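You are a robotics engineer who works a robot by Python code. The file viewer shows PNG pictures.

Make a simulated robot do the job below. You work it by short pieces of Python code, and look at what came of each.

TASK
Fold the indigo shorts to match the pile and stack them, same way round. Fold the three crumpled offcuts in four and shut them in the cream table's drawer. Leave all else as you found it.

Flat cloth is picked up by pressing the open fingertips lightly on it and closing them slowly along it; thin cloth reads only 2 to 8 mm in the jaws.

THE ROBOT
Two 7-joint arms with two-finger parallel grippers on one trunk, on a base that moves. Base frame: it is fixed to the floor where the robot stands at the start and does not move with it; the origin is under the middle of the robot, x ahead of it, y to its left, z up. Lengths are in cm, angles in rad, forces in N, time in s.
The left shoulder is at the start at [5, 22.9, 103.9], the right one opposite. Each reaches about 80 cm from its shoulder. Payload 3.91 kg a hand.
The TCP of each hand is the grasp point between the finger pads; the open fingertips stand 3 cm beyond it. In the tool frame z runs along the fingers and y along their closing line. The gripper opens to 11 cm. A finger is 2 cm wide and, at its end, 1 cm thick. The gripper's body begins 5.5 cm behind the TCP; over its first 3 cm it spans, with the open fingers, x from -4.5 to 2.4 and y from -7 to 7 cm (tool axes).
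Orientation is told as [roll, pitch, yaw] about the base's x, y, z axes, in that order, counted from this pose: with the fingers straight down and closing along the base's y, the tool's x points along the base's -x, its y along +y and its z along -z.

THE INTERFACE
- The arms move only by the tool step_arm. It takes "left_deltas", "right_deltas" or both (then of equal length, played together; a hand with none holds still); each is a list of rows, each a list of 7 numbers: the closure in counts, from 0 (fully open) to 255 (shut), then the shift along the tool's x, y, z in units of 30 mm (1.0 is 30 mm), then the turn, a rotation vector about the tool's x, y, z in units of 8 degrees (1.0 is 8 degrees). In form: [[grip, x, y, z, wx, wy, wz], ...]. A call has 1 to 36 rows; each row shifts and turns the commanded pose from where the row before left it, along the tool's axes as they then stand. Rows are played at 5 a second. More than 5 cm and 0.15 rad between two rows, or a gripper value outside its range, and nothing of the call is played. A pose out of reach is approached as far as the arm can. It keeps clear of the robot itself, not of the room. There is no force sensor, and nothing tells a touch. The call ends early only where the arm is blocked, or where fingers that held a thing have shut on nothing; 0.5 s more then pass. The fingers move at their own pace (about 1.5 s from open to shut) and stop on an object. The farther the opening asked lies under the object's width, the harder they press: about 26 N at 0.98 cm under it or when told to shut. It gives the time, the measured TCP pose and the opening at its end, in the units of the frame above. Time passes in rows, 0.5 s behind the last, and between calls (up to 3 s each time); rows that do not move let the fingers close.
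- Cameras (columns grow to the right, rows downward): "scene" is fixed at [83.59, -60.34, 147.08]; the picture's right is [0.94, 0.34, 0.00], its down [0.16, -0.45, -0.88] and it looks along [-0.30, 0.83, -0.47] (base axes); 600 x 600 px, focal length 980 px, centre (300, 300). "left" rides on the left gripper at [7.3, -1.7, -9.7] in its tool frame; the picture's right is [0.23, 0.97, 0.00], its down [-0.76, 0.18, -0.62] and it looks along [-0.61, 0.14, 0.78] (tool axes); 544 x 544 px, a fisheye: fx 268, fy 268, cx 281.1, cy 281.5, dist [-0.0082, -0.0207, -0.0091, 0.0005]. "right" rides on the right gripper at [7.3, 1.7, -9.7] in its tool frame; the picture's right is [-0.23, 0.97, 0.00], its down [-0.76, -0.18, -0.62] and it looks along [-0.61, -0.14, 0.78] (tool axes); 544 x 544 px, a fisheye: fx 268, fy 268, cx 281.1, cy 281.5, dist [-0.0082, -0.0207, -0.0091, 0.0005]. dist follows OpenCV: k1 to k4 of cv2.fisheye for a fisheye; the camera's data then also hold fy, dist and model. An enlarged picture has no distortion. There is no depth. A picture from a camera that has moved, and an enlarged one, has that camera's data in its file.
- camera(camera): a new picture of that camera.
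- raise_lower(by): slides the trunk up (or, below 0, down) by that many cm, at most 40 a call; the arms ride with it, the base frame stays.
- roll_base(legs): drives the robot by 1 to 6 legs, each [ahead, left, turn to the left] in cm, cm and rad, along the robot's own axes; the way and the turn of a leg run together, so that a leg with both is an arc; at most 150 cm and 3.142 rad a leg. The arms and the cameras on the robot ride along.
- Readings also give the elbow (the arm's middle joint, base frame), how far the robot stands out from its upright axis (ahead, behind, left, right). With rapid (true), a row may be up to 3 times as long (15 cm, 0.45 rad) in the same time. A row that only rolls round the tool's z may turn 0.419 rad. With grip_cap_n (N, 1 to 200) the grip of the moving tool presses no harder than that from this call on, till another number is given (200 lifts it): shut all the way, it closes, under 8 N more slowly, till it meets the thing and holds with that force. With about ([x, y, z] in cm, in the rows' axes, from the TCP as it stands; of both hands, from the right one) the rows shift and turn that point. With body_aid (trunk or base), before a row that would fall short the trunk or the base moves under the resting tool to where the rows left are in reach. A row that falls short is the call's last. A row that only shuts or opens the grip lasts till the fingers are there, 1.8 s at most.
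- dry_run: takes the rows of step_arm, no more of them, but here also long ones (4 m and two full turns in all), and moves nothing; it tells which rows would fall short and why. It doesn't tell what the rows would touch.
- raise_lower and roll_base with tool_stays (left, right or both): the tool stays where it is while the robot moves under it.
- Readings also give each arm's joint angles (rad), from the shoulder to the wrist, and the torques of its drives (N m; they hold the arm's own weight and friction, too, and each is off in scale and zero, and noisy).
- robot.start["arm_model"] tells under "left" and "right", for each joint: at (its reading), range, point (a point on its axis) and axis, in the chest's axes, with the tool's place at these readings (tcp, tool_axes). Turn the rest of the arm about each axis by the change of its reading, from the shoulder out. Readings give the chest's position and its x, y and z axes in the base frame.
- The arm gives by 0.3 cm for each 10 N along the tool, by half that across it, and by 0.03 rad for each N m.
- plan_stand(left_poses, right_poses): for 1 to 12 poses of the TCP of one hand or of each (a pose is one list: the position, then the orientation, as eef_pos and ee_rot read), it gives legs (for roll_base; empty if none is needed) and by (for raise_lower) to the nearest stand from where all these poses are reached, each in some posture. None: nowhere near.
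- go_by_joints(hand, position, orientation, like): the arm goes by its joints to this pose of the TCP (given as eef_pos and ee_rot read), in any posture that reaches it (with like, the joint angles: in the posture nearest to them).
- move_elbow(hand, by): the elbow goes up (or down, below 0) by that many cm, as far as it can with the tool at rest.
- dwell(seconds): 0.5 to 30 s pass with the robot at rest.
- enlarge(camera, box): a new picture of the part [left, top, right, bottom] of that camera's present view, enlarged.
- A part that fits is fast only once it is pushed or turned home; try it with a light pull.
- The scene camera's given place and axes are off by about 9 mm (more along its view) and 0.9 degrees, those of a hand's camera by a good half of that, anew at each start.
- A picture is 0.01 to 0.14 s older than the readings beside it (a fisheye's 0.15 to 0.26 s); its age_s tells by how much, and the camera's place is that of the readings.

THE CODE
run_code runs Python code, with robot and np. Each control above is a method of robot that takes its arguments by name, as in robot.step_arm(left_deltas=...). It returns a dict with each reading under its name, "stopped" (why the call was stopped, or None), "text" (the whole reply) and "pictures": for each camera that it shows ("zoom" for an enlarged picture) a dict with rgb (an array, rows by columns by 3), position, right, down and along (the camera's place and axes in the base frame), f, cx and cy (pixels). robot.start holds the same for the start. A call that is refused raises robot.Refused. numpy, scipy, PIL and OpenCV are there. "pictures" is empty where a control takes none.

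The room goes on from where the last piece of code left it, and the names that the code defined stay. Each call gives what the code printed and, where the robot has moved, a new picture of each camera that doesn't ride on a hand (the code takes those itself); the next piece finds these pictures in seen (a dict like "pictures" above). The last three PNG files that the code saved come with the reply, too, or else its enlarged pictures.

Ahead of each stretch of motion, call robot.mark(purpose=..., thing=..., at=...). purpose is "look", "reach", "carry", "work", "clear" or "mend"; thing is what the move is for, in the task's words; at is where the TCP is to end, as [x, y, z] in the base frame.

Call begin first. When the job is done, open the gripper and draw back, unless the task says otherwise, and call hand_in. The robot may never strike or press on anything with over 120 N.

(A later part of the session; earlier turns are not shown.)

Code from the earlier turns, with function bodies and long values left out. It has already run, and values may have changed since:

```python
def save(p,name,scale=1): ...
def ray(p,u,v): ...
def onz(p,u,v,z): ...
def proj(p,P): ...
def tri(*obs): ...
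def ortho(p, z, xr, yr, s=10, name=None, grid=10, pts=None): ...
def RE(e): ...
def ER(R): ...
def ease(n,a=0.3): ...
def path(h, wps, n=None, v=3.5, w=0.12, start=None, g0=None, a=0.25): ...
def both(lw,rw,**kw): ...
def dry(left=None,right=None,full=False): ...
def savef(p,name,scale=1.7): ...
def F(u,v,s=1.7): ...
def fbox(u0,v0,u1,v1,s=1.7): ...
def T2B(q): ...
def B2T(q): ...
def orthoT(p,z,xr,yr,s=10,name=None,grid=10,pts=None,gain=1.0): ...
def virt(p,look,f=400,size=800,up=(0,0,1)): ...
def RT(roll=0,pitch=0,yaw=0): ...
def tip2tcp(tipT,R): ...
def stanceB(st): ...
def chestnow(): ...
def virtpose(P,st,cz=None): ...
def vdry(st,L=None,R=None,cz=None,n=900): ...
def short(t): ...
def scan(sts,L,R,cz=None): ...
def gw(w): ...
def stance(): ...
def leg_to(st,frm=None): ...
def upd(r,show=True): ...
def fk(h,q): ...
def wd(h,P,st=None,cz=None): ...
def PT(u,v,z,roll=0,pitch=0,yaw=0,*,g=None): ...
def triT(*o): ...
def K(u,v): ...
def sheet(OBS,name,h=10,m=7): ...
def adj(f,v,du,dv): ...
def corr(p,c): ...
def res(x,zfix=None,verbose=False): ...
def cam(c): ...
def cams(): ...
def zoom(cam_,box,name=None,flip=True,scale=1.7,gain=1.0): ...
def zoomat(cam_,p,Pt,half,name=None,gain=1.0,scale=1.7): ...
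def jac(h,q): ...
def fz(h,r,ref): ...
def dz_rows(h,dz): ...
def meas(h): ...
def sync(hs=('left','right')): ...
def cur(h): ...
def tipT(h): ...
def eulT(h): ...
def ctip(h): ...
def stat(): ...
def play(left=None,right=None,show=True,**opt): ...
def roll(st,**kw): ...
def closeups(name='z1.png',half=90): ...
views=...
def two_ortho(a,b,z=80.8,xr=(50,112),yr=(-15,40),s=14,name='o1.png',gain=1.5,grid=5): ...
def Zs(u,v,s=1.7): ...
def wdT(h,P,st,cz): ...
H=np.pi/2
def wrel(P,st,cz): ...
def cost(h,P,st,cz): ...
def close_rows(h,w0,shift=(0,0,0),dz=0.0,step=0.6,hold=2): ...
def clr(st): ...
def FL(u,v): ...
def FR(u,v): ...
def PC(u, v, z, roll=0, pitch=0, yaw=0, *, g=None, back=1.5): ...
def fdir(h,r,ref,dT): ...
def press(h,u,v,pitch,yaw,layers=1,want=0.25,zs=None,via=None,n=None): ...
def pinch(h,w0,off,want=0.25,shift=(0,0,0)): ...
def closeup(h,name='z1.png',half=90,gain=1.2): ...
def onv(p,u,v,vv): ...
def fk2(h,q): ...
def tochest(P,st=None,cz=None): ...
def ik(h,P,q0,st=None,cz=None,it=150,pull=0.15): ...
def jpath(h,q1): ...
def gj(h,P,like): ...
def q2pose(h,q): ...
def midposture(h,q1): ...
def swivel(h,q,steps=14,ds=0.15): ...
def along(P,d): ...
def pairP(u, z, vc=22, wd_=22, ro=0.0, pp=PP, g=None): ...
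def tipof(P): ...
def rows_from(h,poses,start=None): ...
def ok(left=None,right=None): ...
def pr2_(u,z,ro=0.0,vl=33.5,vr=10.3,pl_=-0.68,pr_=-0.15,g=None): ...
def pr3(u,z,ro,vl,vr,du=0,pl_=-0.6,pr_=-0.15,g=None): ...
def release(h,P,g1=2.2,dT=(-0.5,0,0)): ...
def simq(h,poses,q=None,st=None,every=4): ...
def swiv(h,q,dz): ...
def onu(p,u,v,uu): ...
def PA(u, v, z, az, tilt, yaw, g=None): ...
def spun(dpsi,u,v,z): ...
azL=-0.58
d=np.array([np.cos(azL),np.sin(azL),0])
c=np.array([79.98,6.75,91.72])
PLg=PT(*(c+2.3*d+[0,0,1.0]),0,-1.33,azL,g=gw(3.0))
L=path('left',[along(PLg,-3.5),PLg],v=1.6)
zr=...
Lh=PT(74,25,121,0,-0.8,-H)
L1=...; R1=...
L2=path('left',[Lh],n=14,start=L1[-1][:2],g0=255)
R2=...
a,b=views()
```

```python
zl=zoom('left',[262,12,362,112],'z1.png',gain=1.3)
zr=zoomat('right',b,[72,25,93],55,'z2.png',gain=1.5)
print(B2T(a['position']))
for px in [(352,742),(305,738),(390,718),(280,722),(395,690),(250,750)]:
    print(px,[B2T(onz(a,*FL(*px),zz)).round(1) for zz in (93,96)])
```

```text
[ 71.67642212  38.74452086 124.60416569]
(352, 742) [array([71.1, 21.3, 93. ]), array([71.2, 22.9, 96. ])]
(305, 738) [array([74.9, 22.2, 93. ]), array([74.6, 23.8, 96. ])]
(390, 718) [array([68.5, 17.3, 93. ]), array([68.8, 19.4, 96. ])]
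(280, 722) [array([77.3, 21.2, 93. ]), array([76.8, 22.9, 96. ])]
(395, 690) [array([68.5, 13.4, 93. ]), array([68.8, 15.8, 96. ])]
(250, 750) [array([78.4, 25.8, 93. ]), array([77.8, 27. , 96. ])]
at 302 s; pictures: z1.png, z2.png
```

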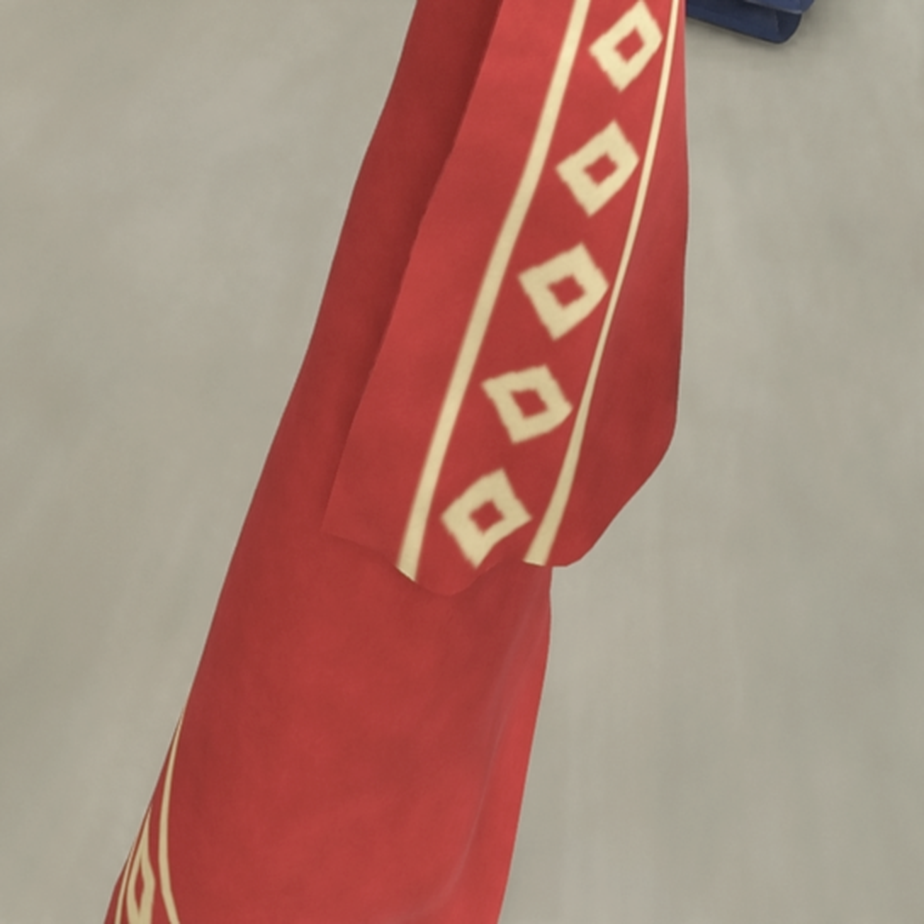

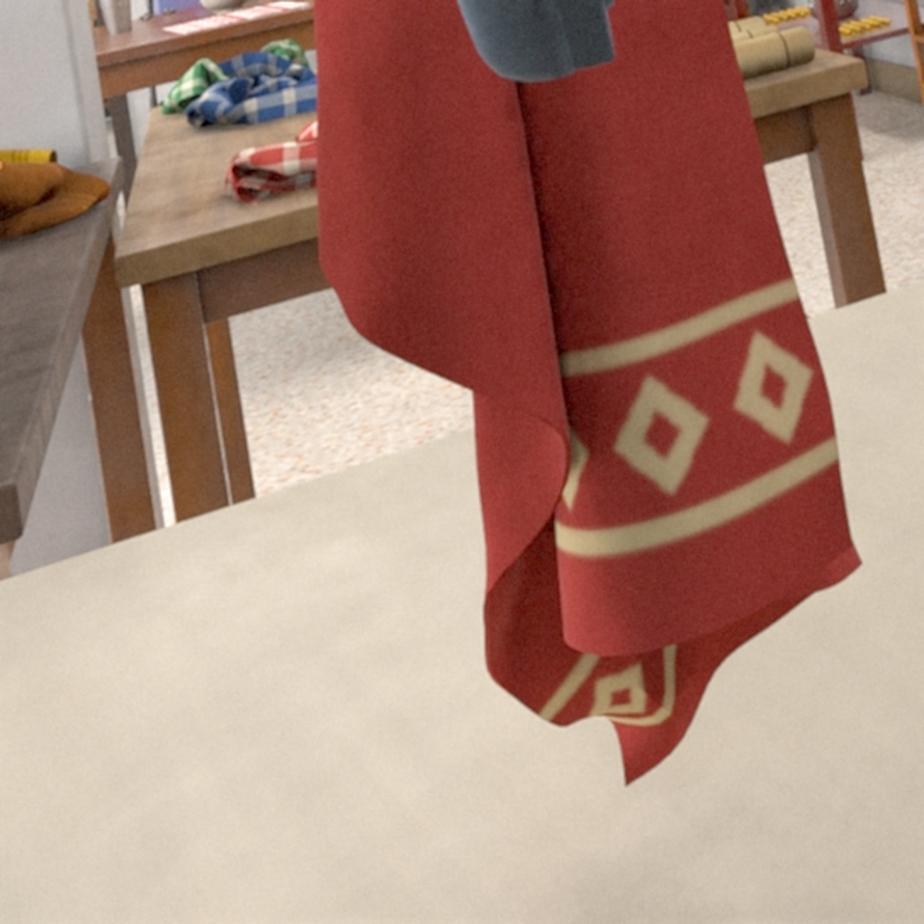

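```python
for Lh in (PA(72,27,119,0.35,0.42,-H),PA(72,27,119,0.0,0.42,-H),PA(70,27,118,-0.3,0.42,-H)):
    L=path('left',[Lh],v=3,w=0.1)
    if ok(left=L): break
else: L=None
if L:
    robot.mark(purpose='mend',thing='red offcut, border corner toward the right hand',at=[float(x) for x in Lh[0]])
    play(left=L); a,b=views()
    zl=zoomat('left',a,[72,24,97],70,'z1.png',gain=1.3)
    zr=zoomat('right',b,[72,24,93],65,'z2.png',gain=1.5)
```

```text
every row is in reach
t 305.6 stopped None stance [27.953 14.569 -0.12 ] cz 103.78
  left tip [ 71.97  27.03 119.03] off [-0.03  0.03  0.03] rpy [ 0.4   0.14 -1.54] w 0.18 elb [ 51.  49. 128.] q [ 2.65  0.53 -1.85  1.53  2.05 -1.84 -0.55]
  right tip [ 72.02  -0.99 104.02] off [0.02 0.01 0.02] rpy [-0.   -1.    1.35] w 3.48 elb [ 45. -36. 105.] q [ 1.62  1.   -1.24  1.81  2.28 -1.1  -0.67]
at 309 s; pictures: scene, v.png, z1.png, z2.png
```

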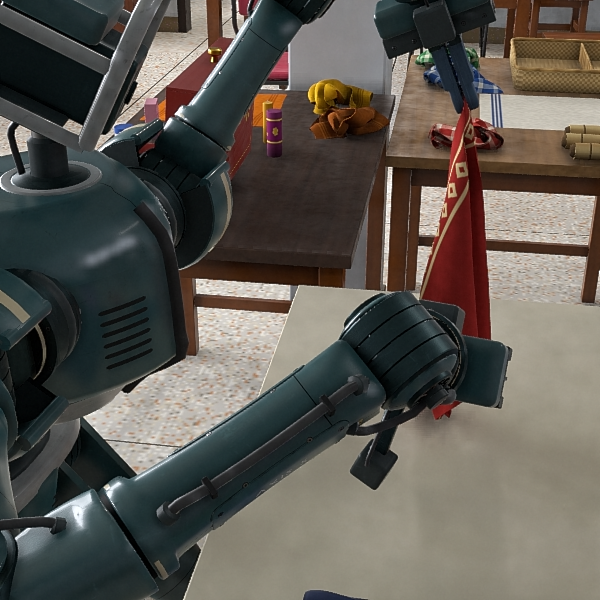

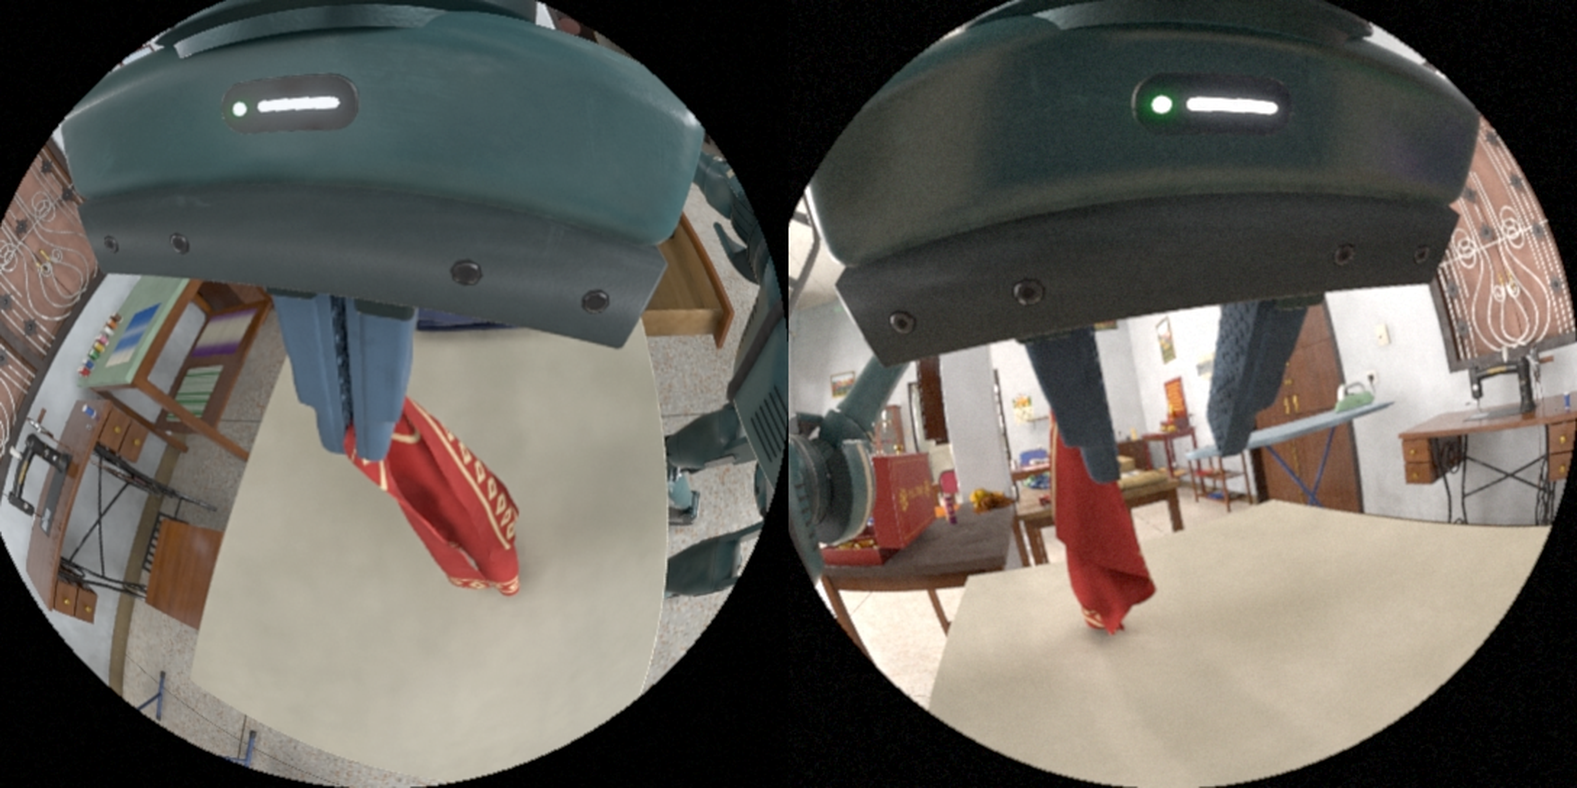

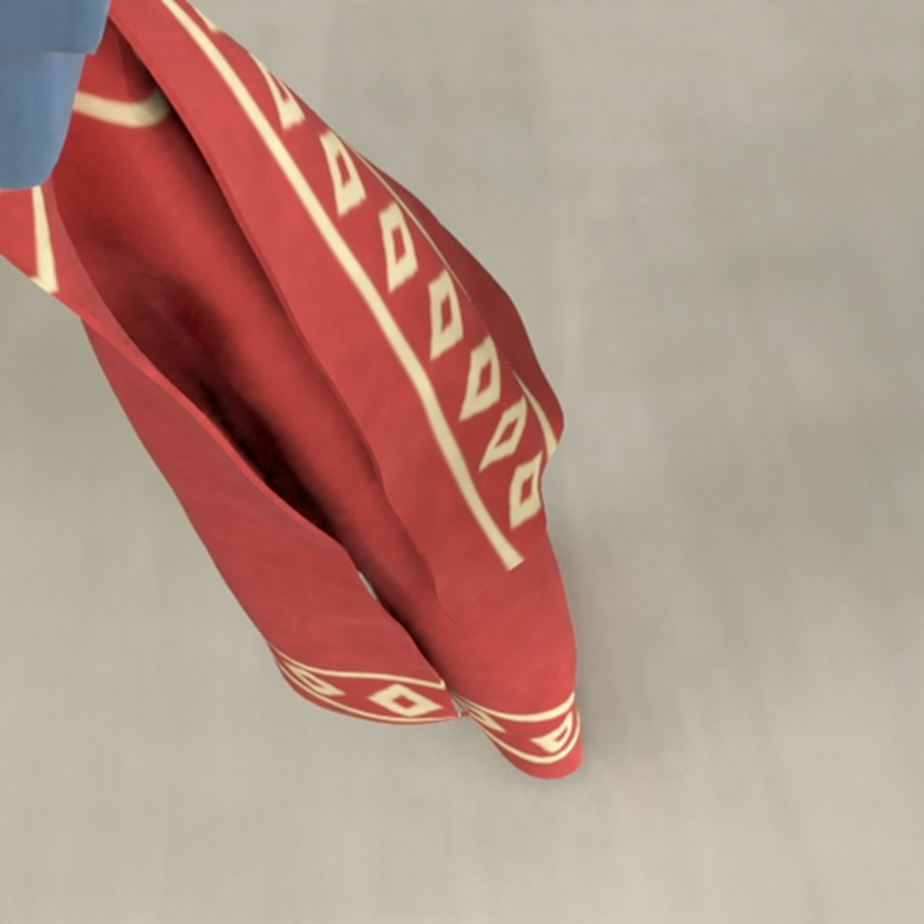

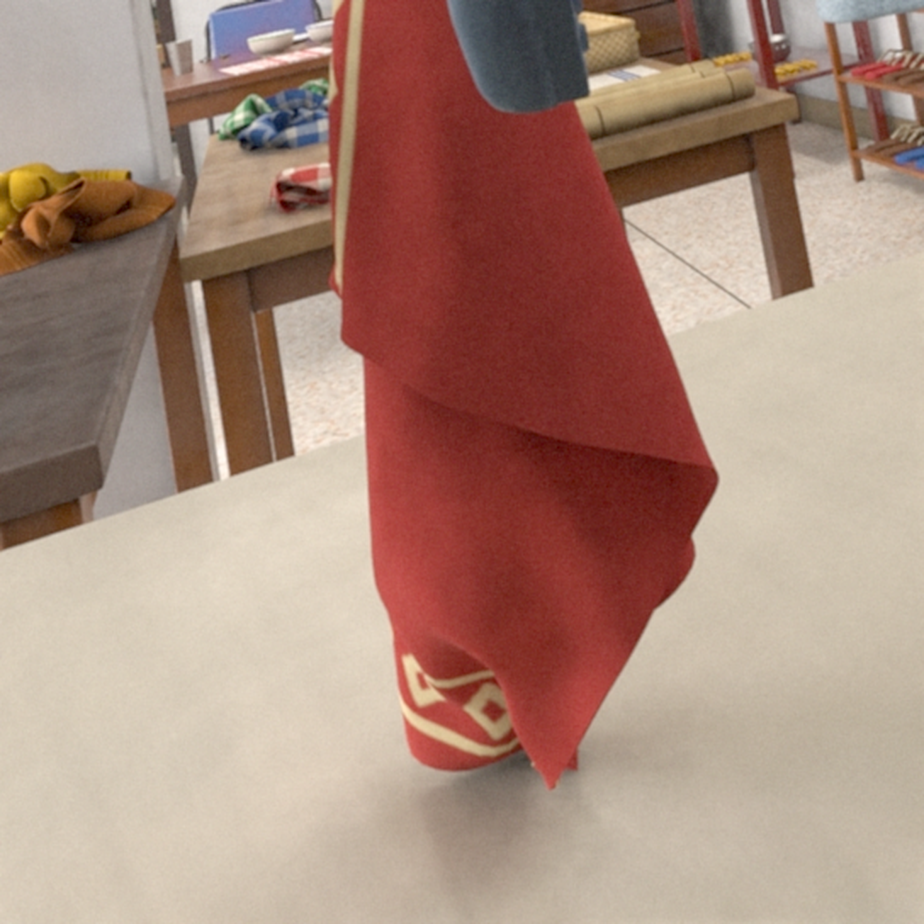

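```python
for px in [(447,618),(513,566),(553,456),(562,425)]:
    print(px,[B2T(onz(zl,*F(*px),zz)).round(1) for zz in (93,95)])
print('stripe end',triT((zl,*F(553,456)),(zr,*F(339,290))))
for tl in (0.15,0.25,0.35):
    Lh=PA(70,25,119,-0.3,tl,1.1)
    L=path('left',[PA(70,26,119,0.2,max(tl,0.25),-0.2),Lh],v=3,w=0.135); print(tl,len(L)); dry(left=L)
```

```text
(447, 618) [array([70.9, 28.7, 93. ]), array([70.6, 28.9, 95. ])]
(513, 566) [array([69.4, 27.3, 93. ]), array([69.1, 27.6, 95. ])]
(553, 456) [array([68.5, 24.6, 93. ]), array([68.3, 25. , 95. ])]
(562, 425) [array([68.3, 23.8, 93. ]), array([68.1, 24.3, 95. ])]
stripe end (array([68.08, 25.22, 95.94]), [0.11, 0.11])
0.15 27
every row is in reach
0.25 27
every row is in reach
0.35 27
every row is in reach
at 313 s; pictures: scene
```

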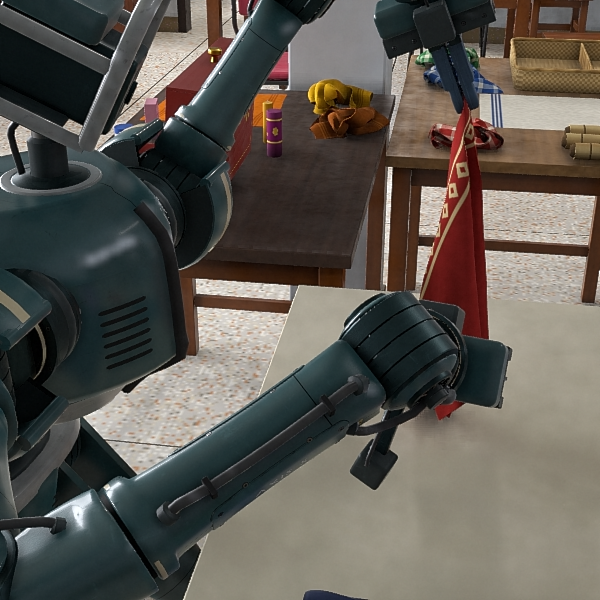

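```python
def pairU(uf,un,v,z,pf=0.08,pn=-0.3,ro=0.0,g=None,yl=-np.pi+0.001):
    # left hand far (camera outward, +u), right hand near (camera toward the robot); ro>0 leans both wrists toward +v
    return PT(uf,v,z,ro,pf,yl,g=g),PT(un,v,z,-ro,pn,0,g=g)
for sep,pf,pn in ((12.5,0.08,-0.3),(11.3,0.08,-0.3),(9.7,0.0,-0.35),(9.7,-0.15,-0.35)):
    PL,PR=pairU(68+sep/2,68-sep/2,20,82,pf,pn)
    Lq=[PT(76,30,100,0,-0.1,-2.3),PT(80,22,90,0,-0.2,-3.0),PL]; Rq=[PT(62,8,95,0,-0.5,0.7),PT(60,18,88,0,-0.4,0),PR]
    print(sep,pf,pn,robot.dry_run(left_deltas=rows_from('left',Lq),right_deltas=rows_from('right',Rq))['text'][:400])
```

```text
12.5 0.08 -0.3 every row is in reach
11.3 0.08 -0.3 every row is in reach
9.7 0.0 -0.35 every row is in reach
9.7 -0.15 -0.35 every row is in reach
at 313 s; pictures: scene
```

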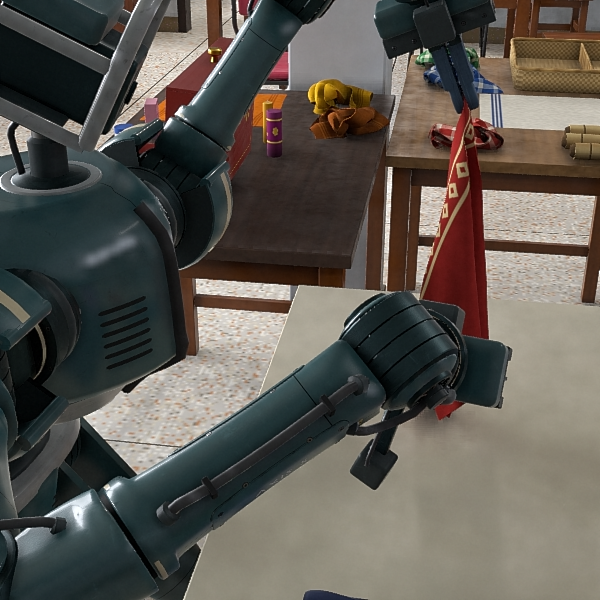

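```python
Lh=PA(72,23,121,-1.3,0.75,1.45)
L=path('left',[PA(71,26,121,-0.3,0.3,-0.1),Lh],v=3,w=0.135)
q_=simq('left',L,every=8)
robot.mark(purpose='mend',thing='red offcut, a free corner toward the right hand',at=[float(x) for x in Lh[0]])
if ok(left=L):
    play(left=L); a,b=views()
    zl=zoomat('left',a,[72,23,100],75,'z1.png',gain=1.3)
    zr=zoomat('right',b,[72,23,94],70,'z2.png',gain=1.5)
```

```text
0 [ 2.65  0.52 -1.86  1.52  2.05 -1.84 -0.53] [19. 37. 24.]
8 [ 2.7   0.5  -1.93  1.43  2.2  -1.83  0.08] [18. 36. 25.]
16 [ 2.77  0.53 -2.07  1.38  2.43 -1.71  0.98] [16. 37. 25.]
24 [ 2.79  0.65 -2.21  1.42  2.74 -1.47  1.79] [15. 40. 24.]
31 [ 2.86  0.72 -2.31  1.55  2.82 -1.24  2.16] [13. 42. 23.]
every row is in reach
t 319.6 stopped None stance [27.951 14.559 -0.12 ] cz 103.7
  left tip [ 71.99  23.05 121.04] off [-0.01  0.05  0.04] rpy [-0.34  0.68  1.33] w 0.18 elb [ 51.  57. 122.] q [ 2.54  0.85 -1.81  1.54  2.49 -1.37  2.41]
  right tip [ 72.04  -0.98 104.  ] off [0.04 0.02 0.  ] rpy [-0.   -1.    1.35] w 3.48 elb [ 45. -36. 105.] q [ 1.62  1.   -1.24  1.81  2.28 -1.1  -0.67]
at 323 s; pictures: scene, v.png, z1.png, z2.png
```

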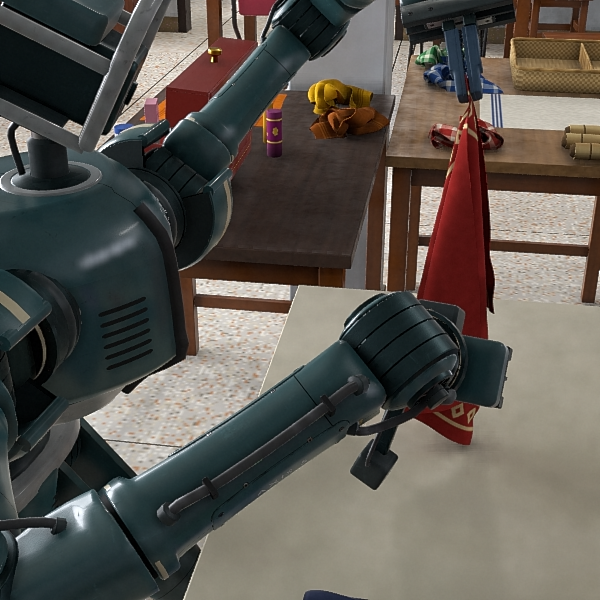

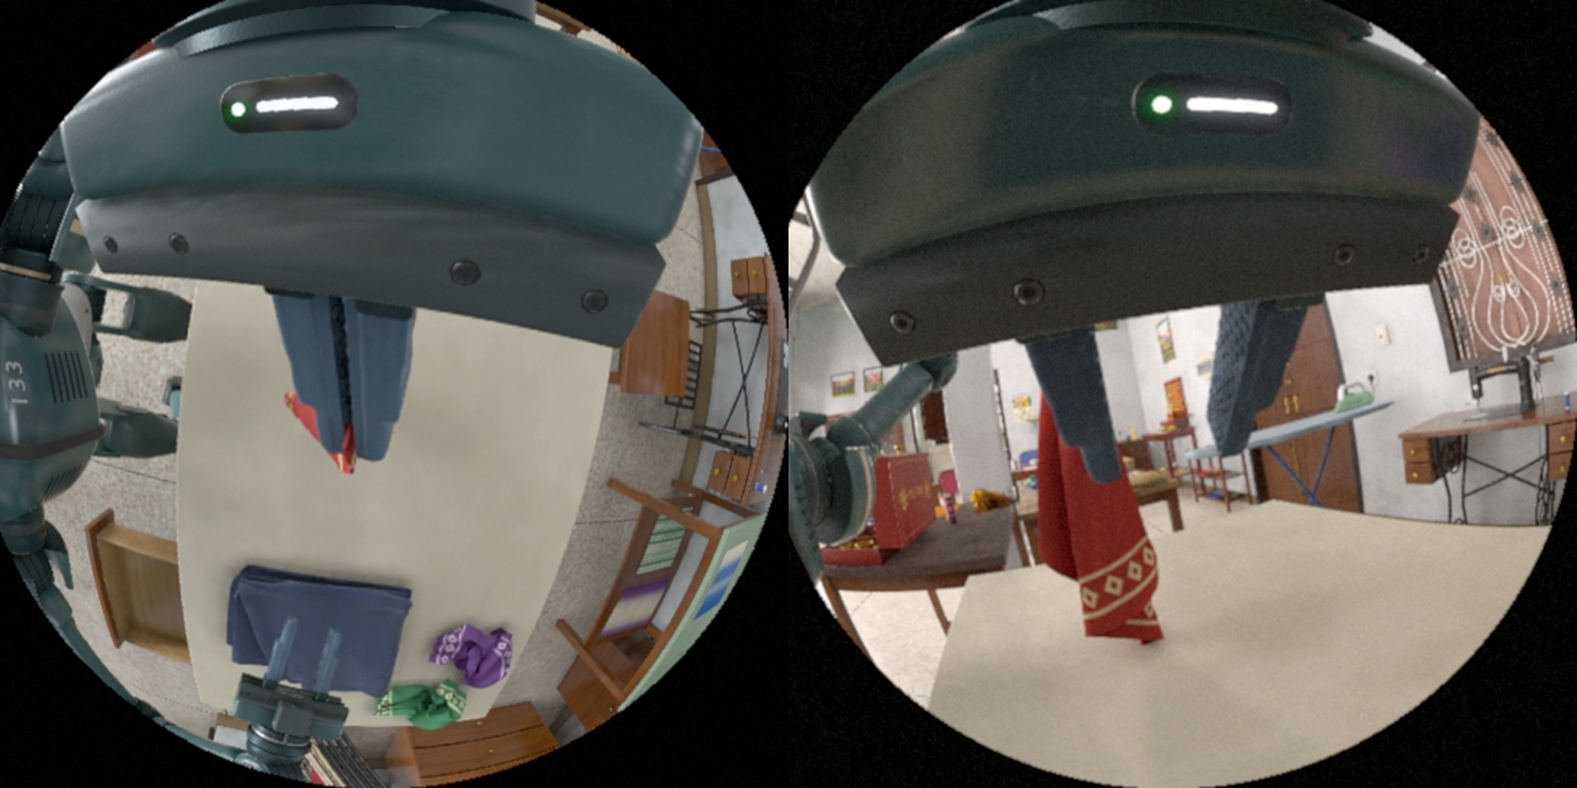

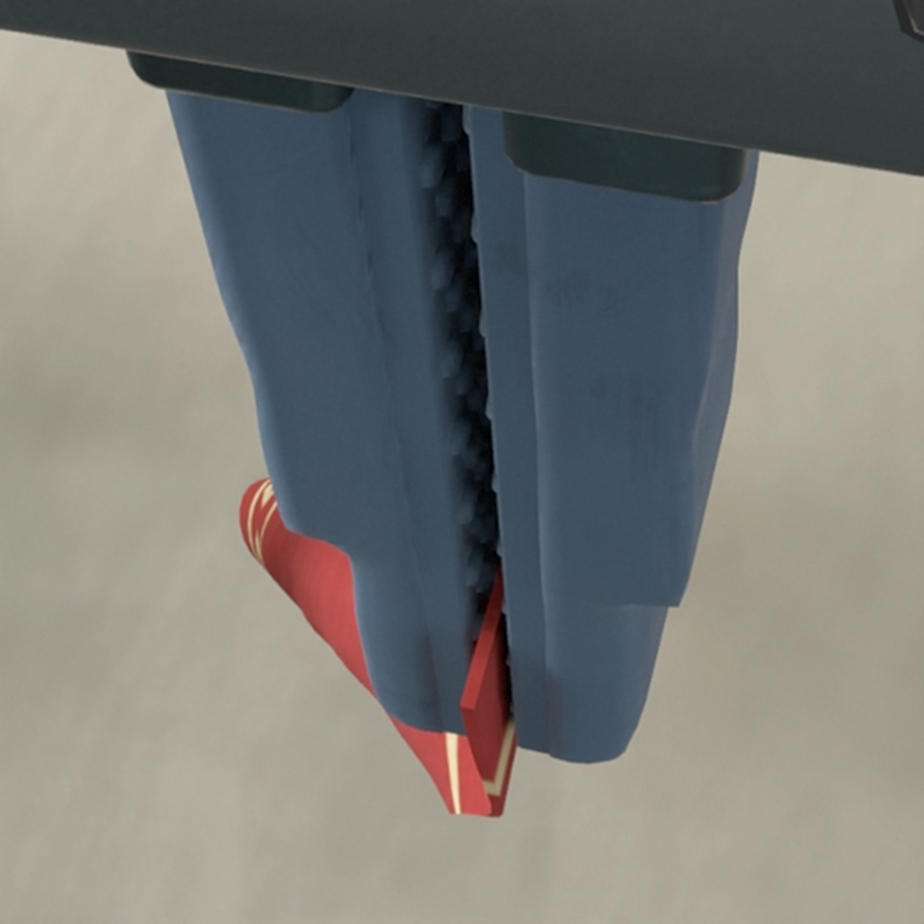

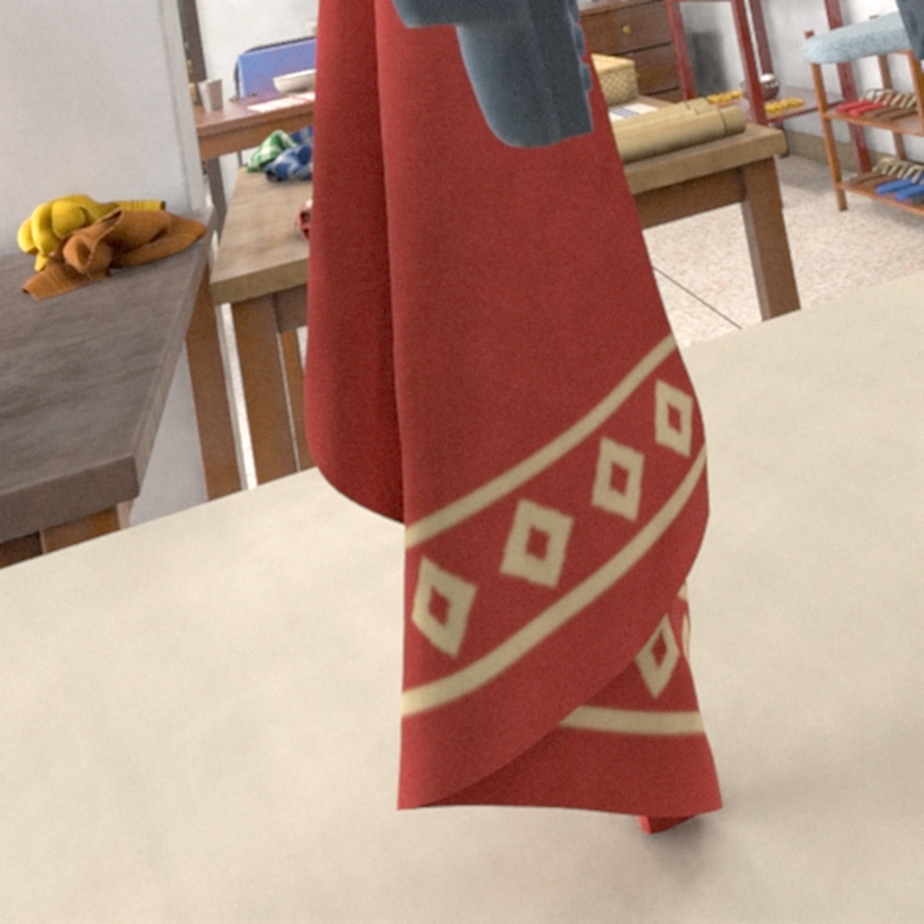

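```python
zs=zoom('scene',[390,170,560,340],'z1.png',gain=1.7)
zs2=zoom('scene',[340,80,600,460],'z2.png',gain=1.6)
```

```text
at 327 s; pictures: z1.png, z2.png
```

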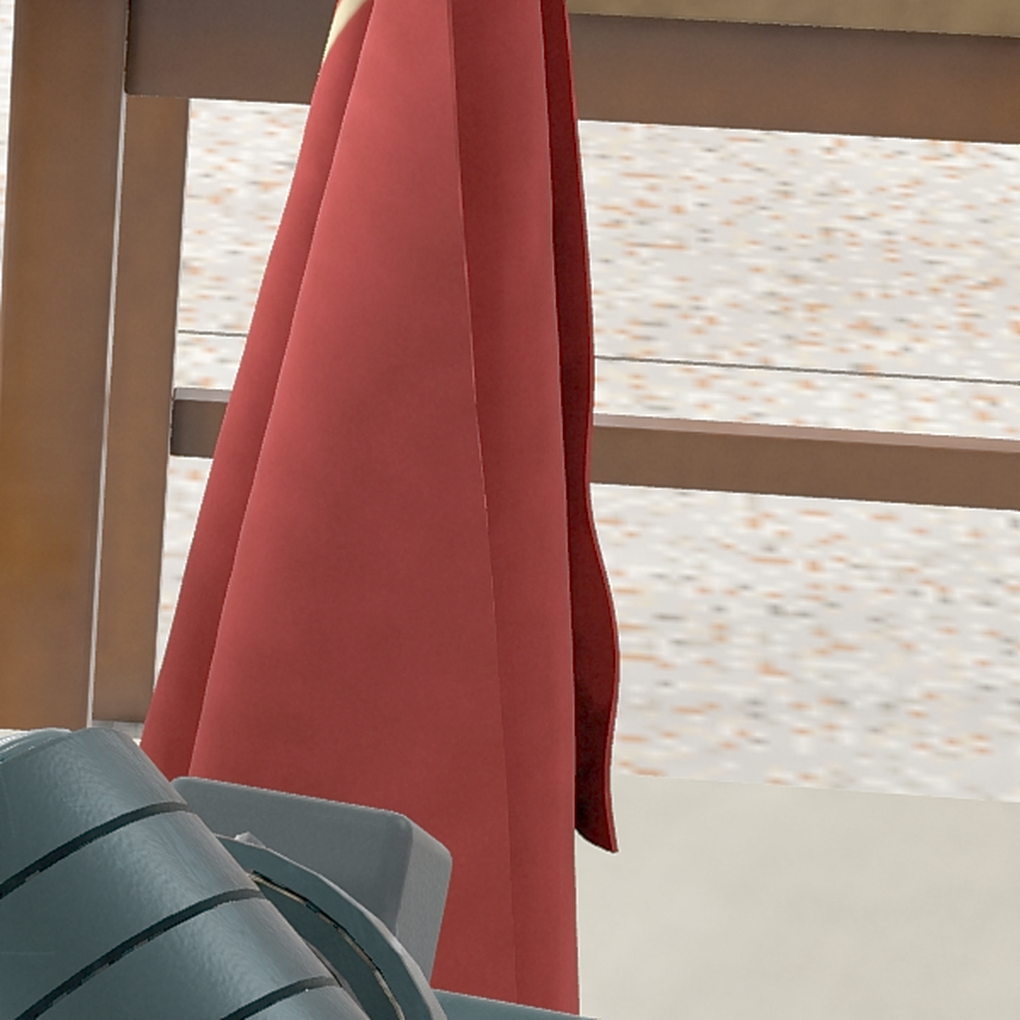

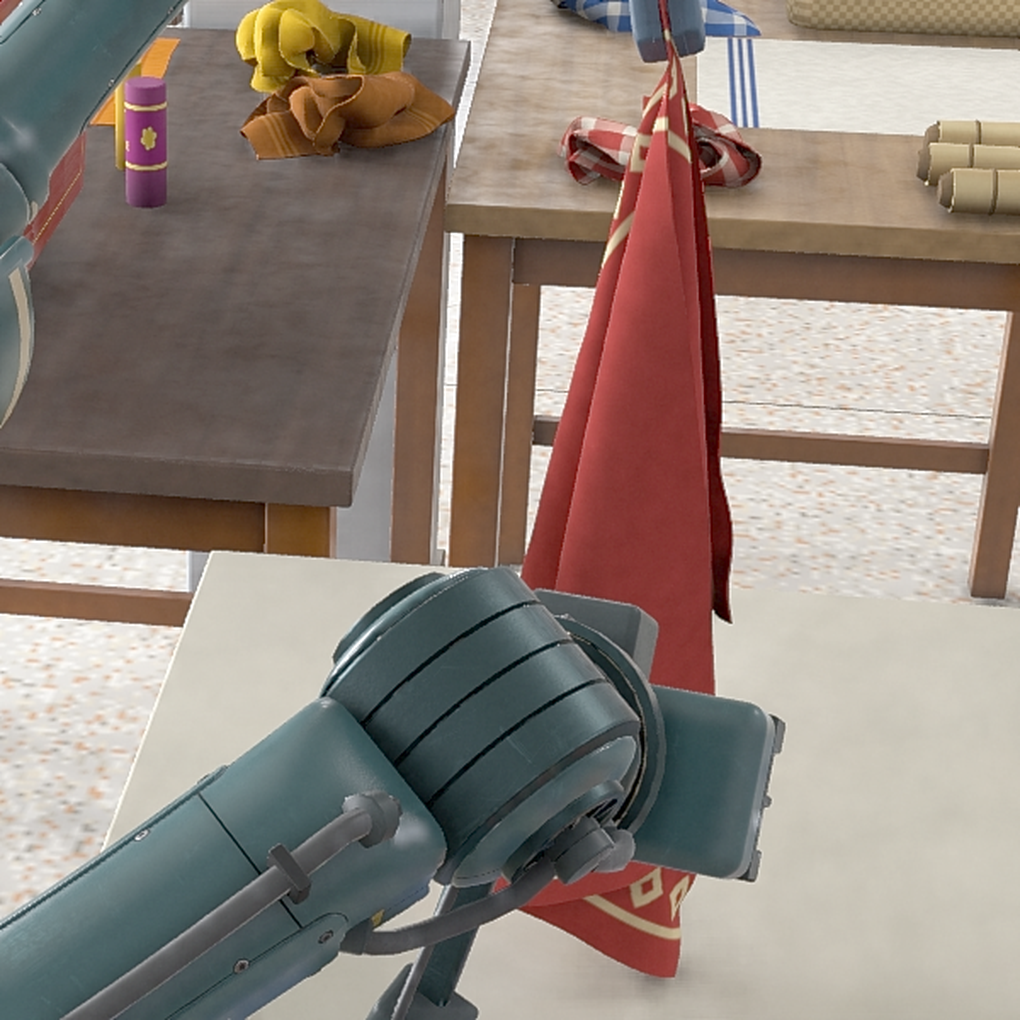

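```python
print([onv(zs,*Zs(617,852),vv) for vv in (22,25,28)])
Lh=PA(70,24,121,-1.3-0.8,0.75,1.45-0.8)
Ra=PT(75,9,97.5,0,-1.25,1.7,g=gw(3.2))
L,R=both([Lh],[Ra],v=2.5,w=0.1)
robot.mark(purpose='reach',thing='red offcut, second border corner',at=[float(x) for x in PT(73,23,97,0,-1.25,1.7)[0]])
if ok(L,R):
    play(L,R); a,b=views()
    zs=zoom('scene',[390,170,560,340],'z1.png',gain=1.7)
    zr=zoomat('right',b,[72,22,97],70,'z2.png',gain=1.6)
```

```text
[array([76.8, 22. , 97.7]), array([76.9, 25. , 96.1]), array([77.1, 28. , 94.6])]
every row is in reach
t 330.5 stopped None stance [27.95  14.549 -0.12 ] cz 103.7
  left tip [ 69.98  24.11 121.07] off [-0.02  0.11  0.07] rpy [-0.34  0.68  0.53] w 0.18 elb [ 58.  52. 120.] q [ 2.24  0.66 -1.56  1.13  2.7  -1.88  1.72]
  right tip [75.04  8.98 97.52] off [ 0.04 -0.02  0.02] rpy [ 0.02 -1.25  1.69] w 3.18 elb [ 54. -29.  99.] q [ 1.36  0.64 -1.22  1.48  2.48 -1.14 -1.17]
at 333 s; pictures: scene, v.png, z1.png, z2.png
```

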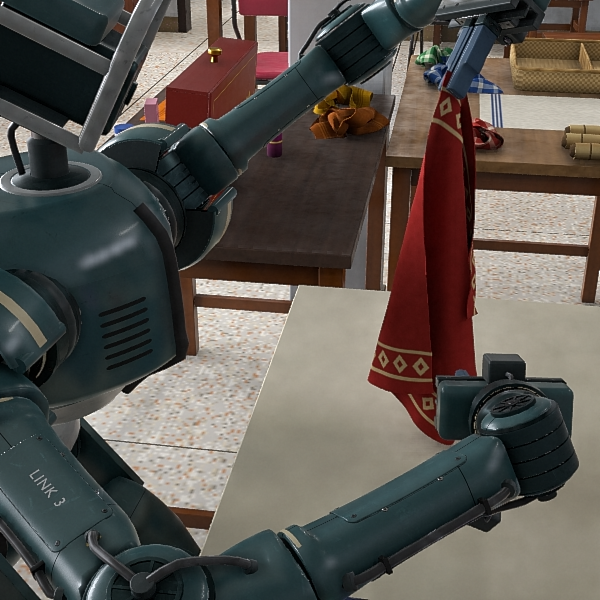

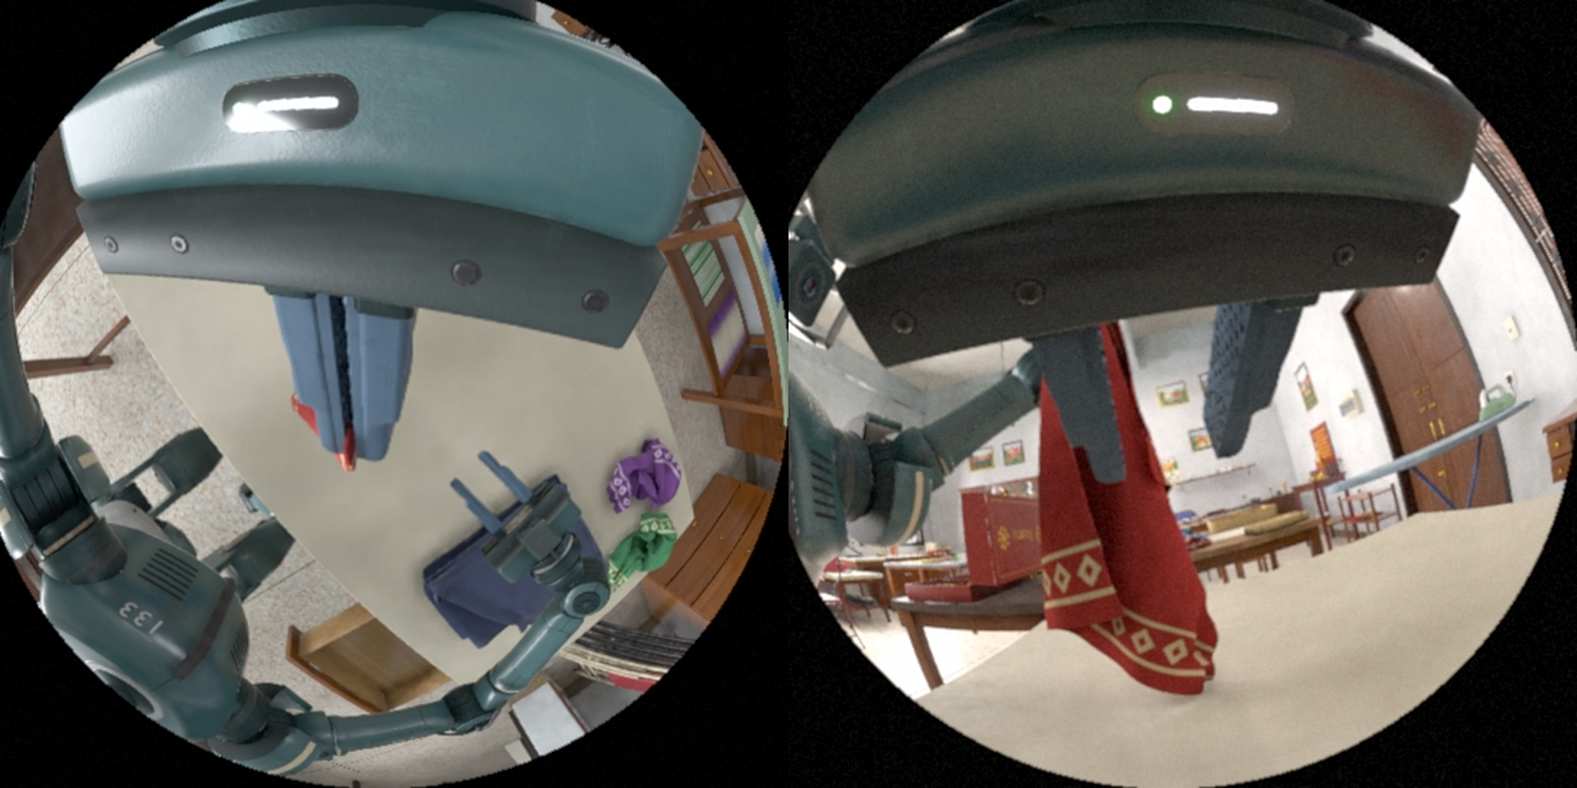

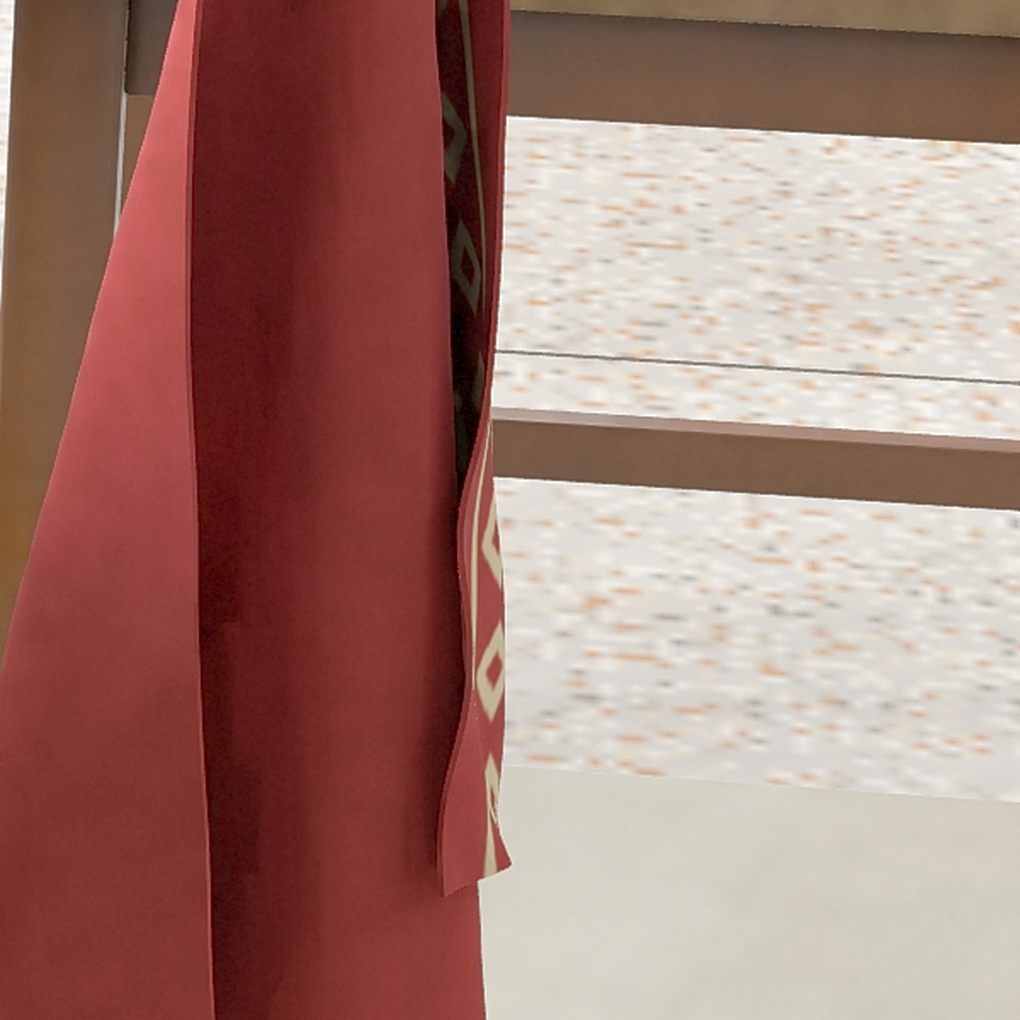

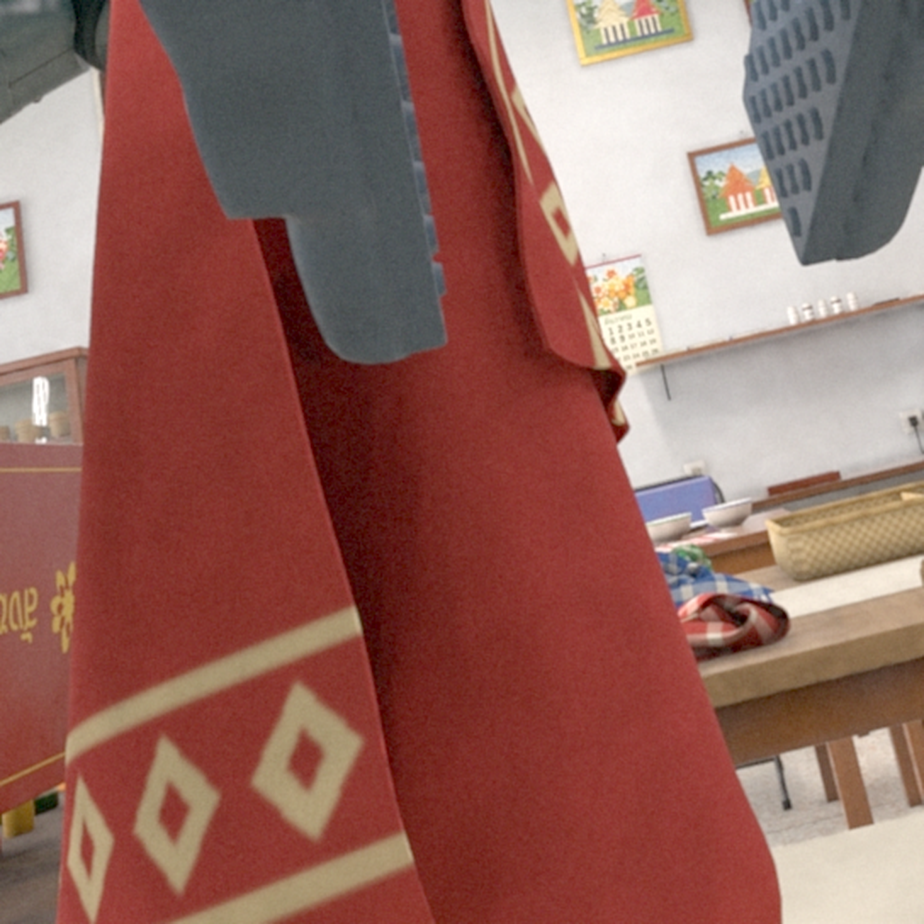

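```python
zs3=zoom('scene',[350,320,480,450],'z1.png',gain=1.5)
print('scene offset check, left tips',proj(seen['scene'],T2B(tipT('left'))),proj(cam('scene'),T2B(tipT('left'))))
print('c1',triT((zs,*Zs(443,897)),(zr,*F(547,350))))
print('c1 stripe',triT((zs,*Zs(487,876)),(zr,*F(600,368))))
print('c1 bump',triT((zs,*Zs(511,865)),(zr,*F(626,374))))
print('dia2',triT((zs,*Zs(491,676)),(zr,*F(560,222))))
sc=cam('scene'); print('c3',triT((sc,435,394),(b,*FR(1122,612))))
```

```text
scene offset check, left tips [446.6297867   65.06673391] [445.8684543   92.25111632]
c1 (array([73.52, 20.24, 97.36]), [0.14, 0.14])
c1 stripe (array([74.28, 21.88, 97.  ]), [0.19, 0.19])
c1 bump (array([74.71, 22.68, 96.85]), [0.21, 0.21])
dia2 (array([ 74.07,  24.05, 100.  ]), [0.22, 0.22])
c3 (array([70.9 , 15.54, 90.36]), [0.33, 0.33])
at 333 s; pictures: z1.png
```

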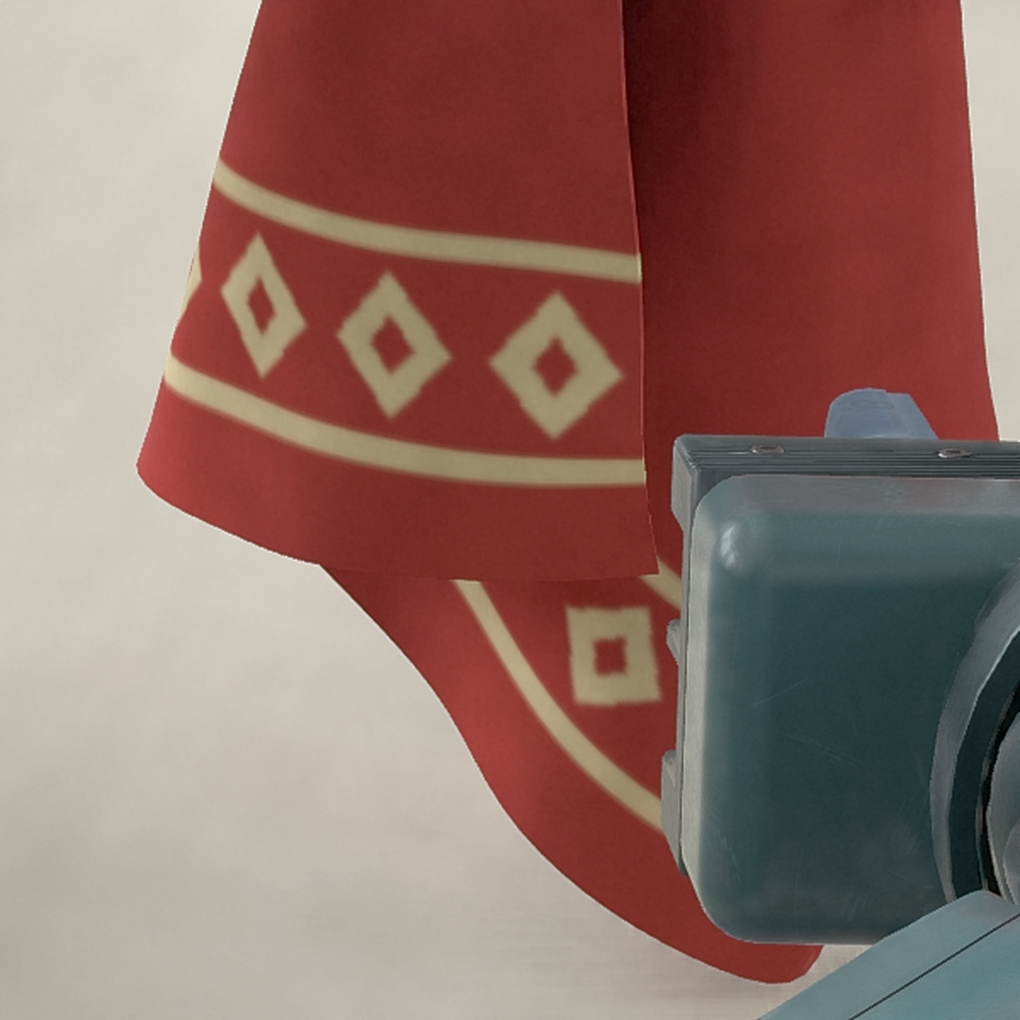

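```python
p_,R_=meas('right')
print('pred R finger',[(proj(zs3,p_+R_.apply([x,y,3]))*1.7).round(0) for x in(-1,) for y in (1.6,2.1,2.6)])
zt=zoom('scene',[420,50,490,120],'z1.png',gain=1.5)
p_,R_=meas('left')
print('pred L tips',[(proj(zt,p_+R_.apply([x,y,3]))*1.7).round(0) for x in(-1,1) for y in (-1.1,0,1.1)])
```

```text
pred R finger [array([873., 335.]), array([833., 335.]), array([793., 334.])]
pred L tips [array([576., 688.]), array([469., 695.]), array([364., 701.]), array([391., 528.]), array([284., 536.]), array([180., 544.])]
at 333 s; pictures: z1.png
```

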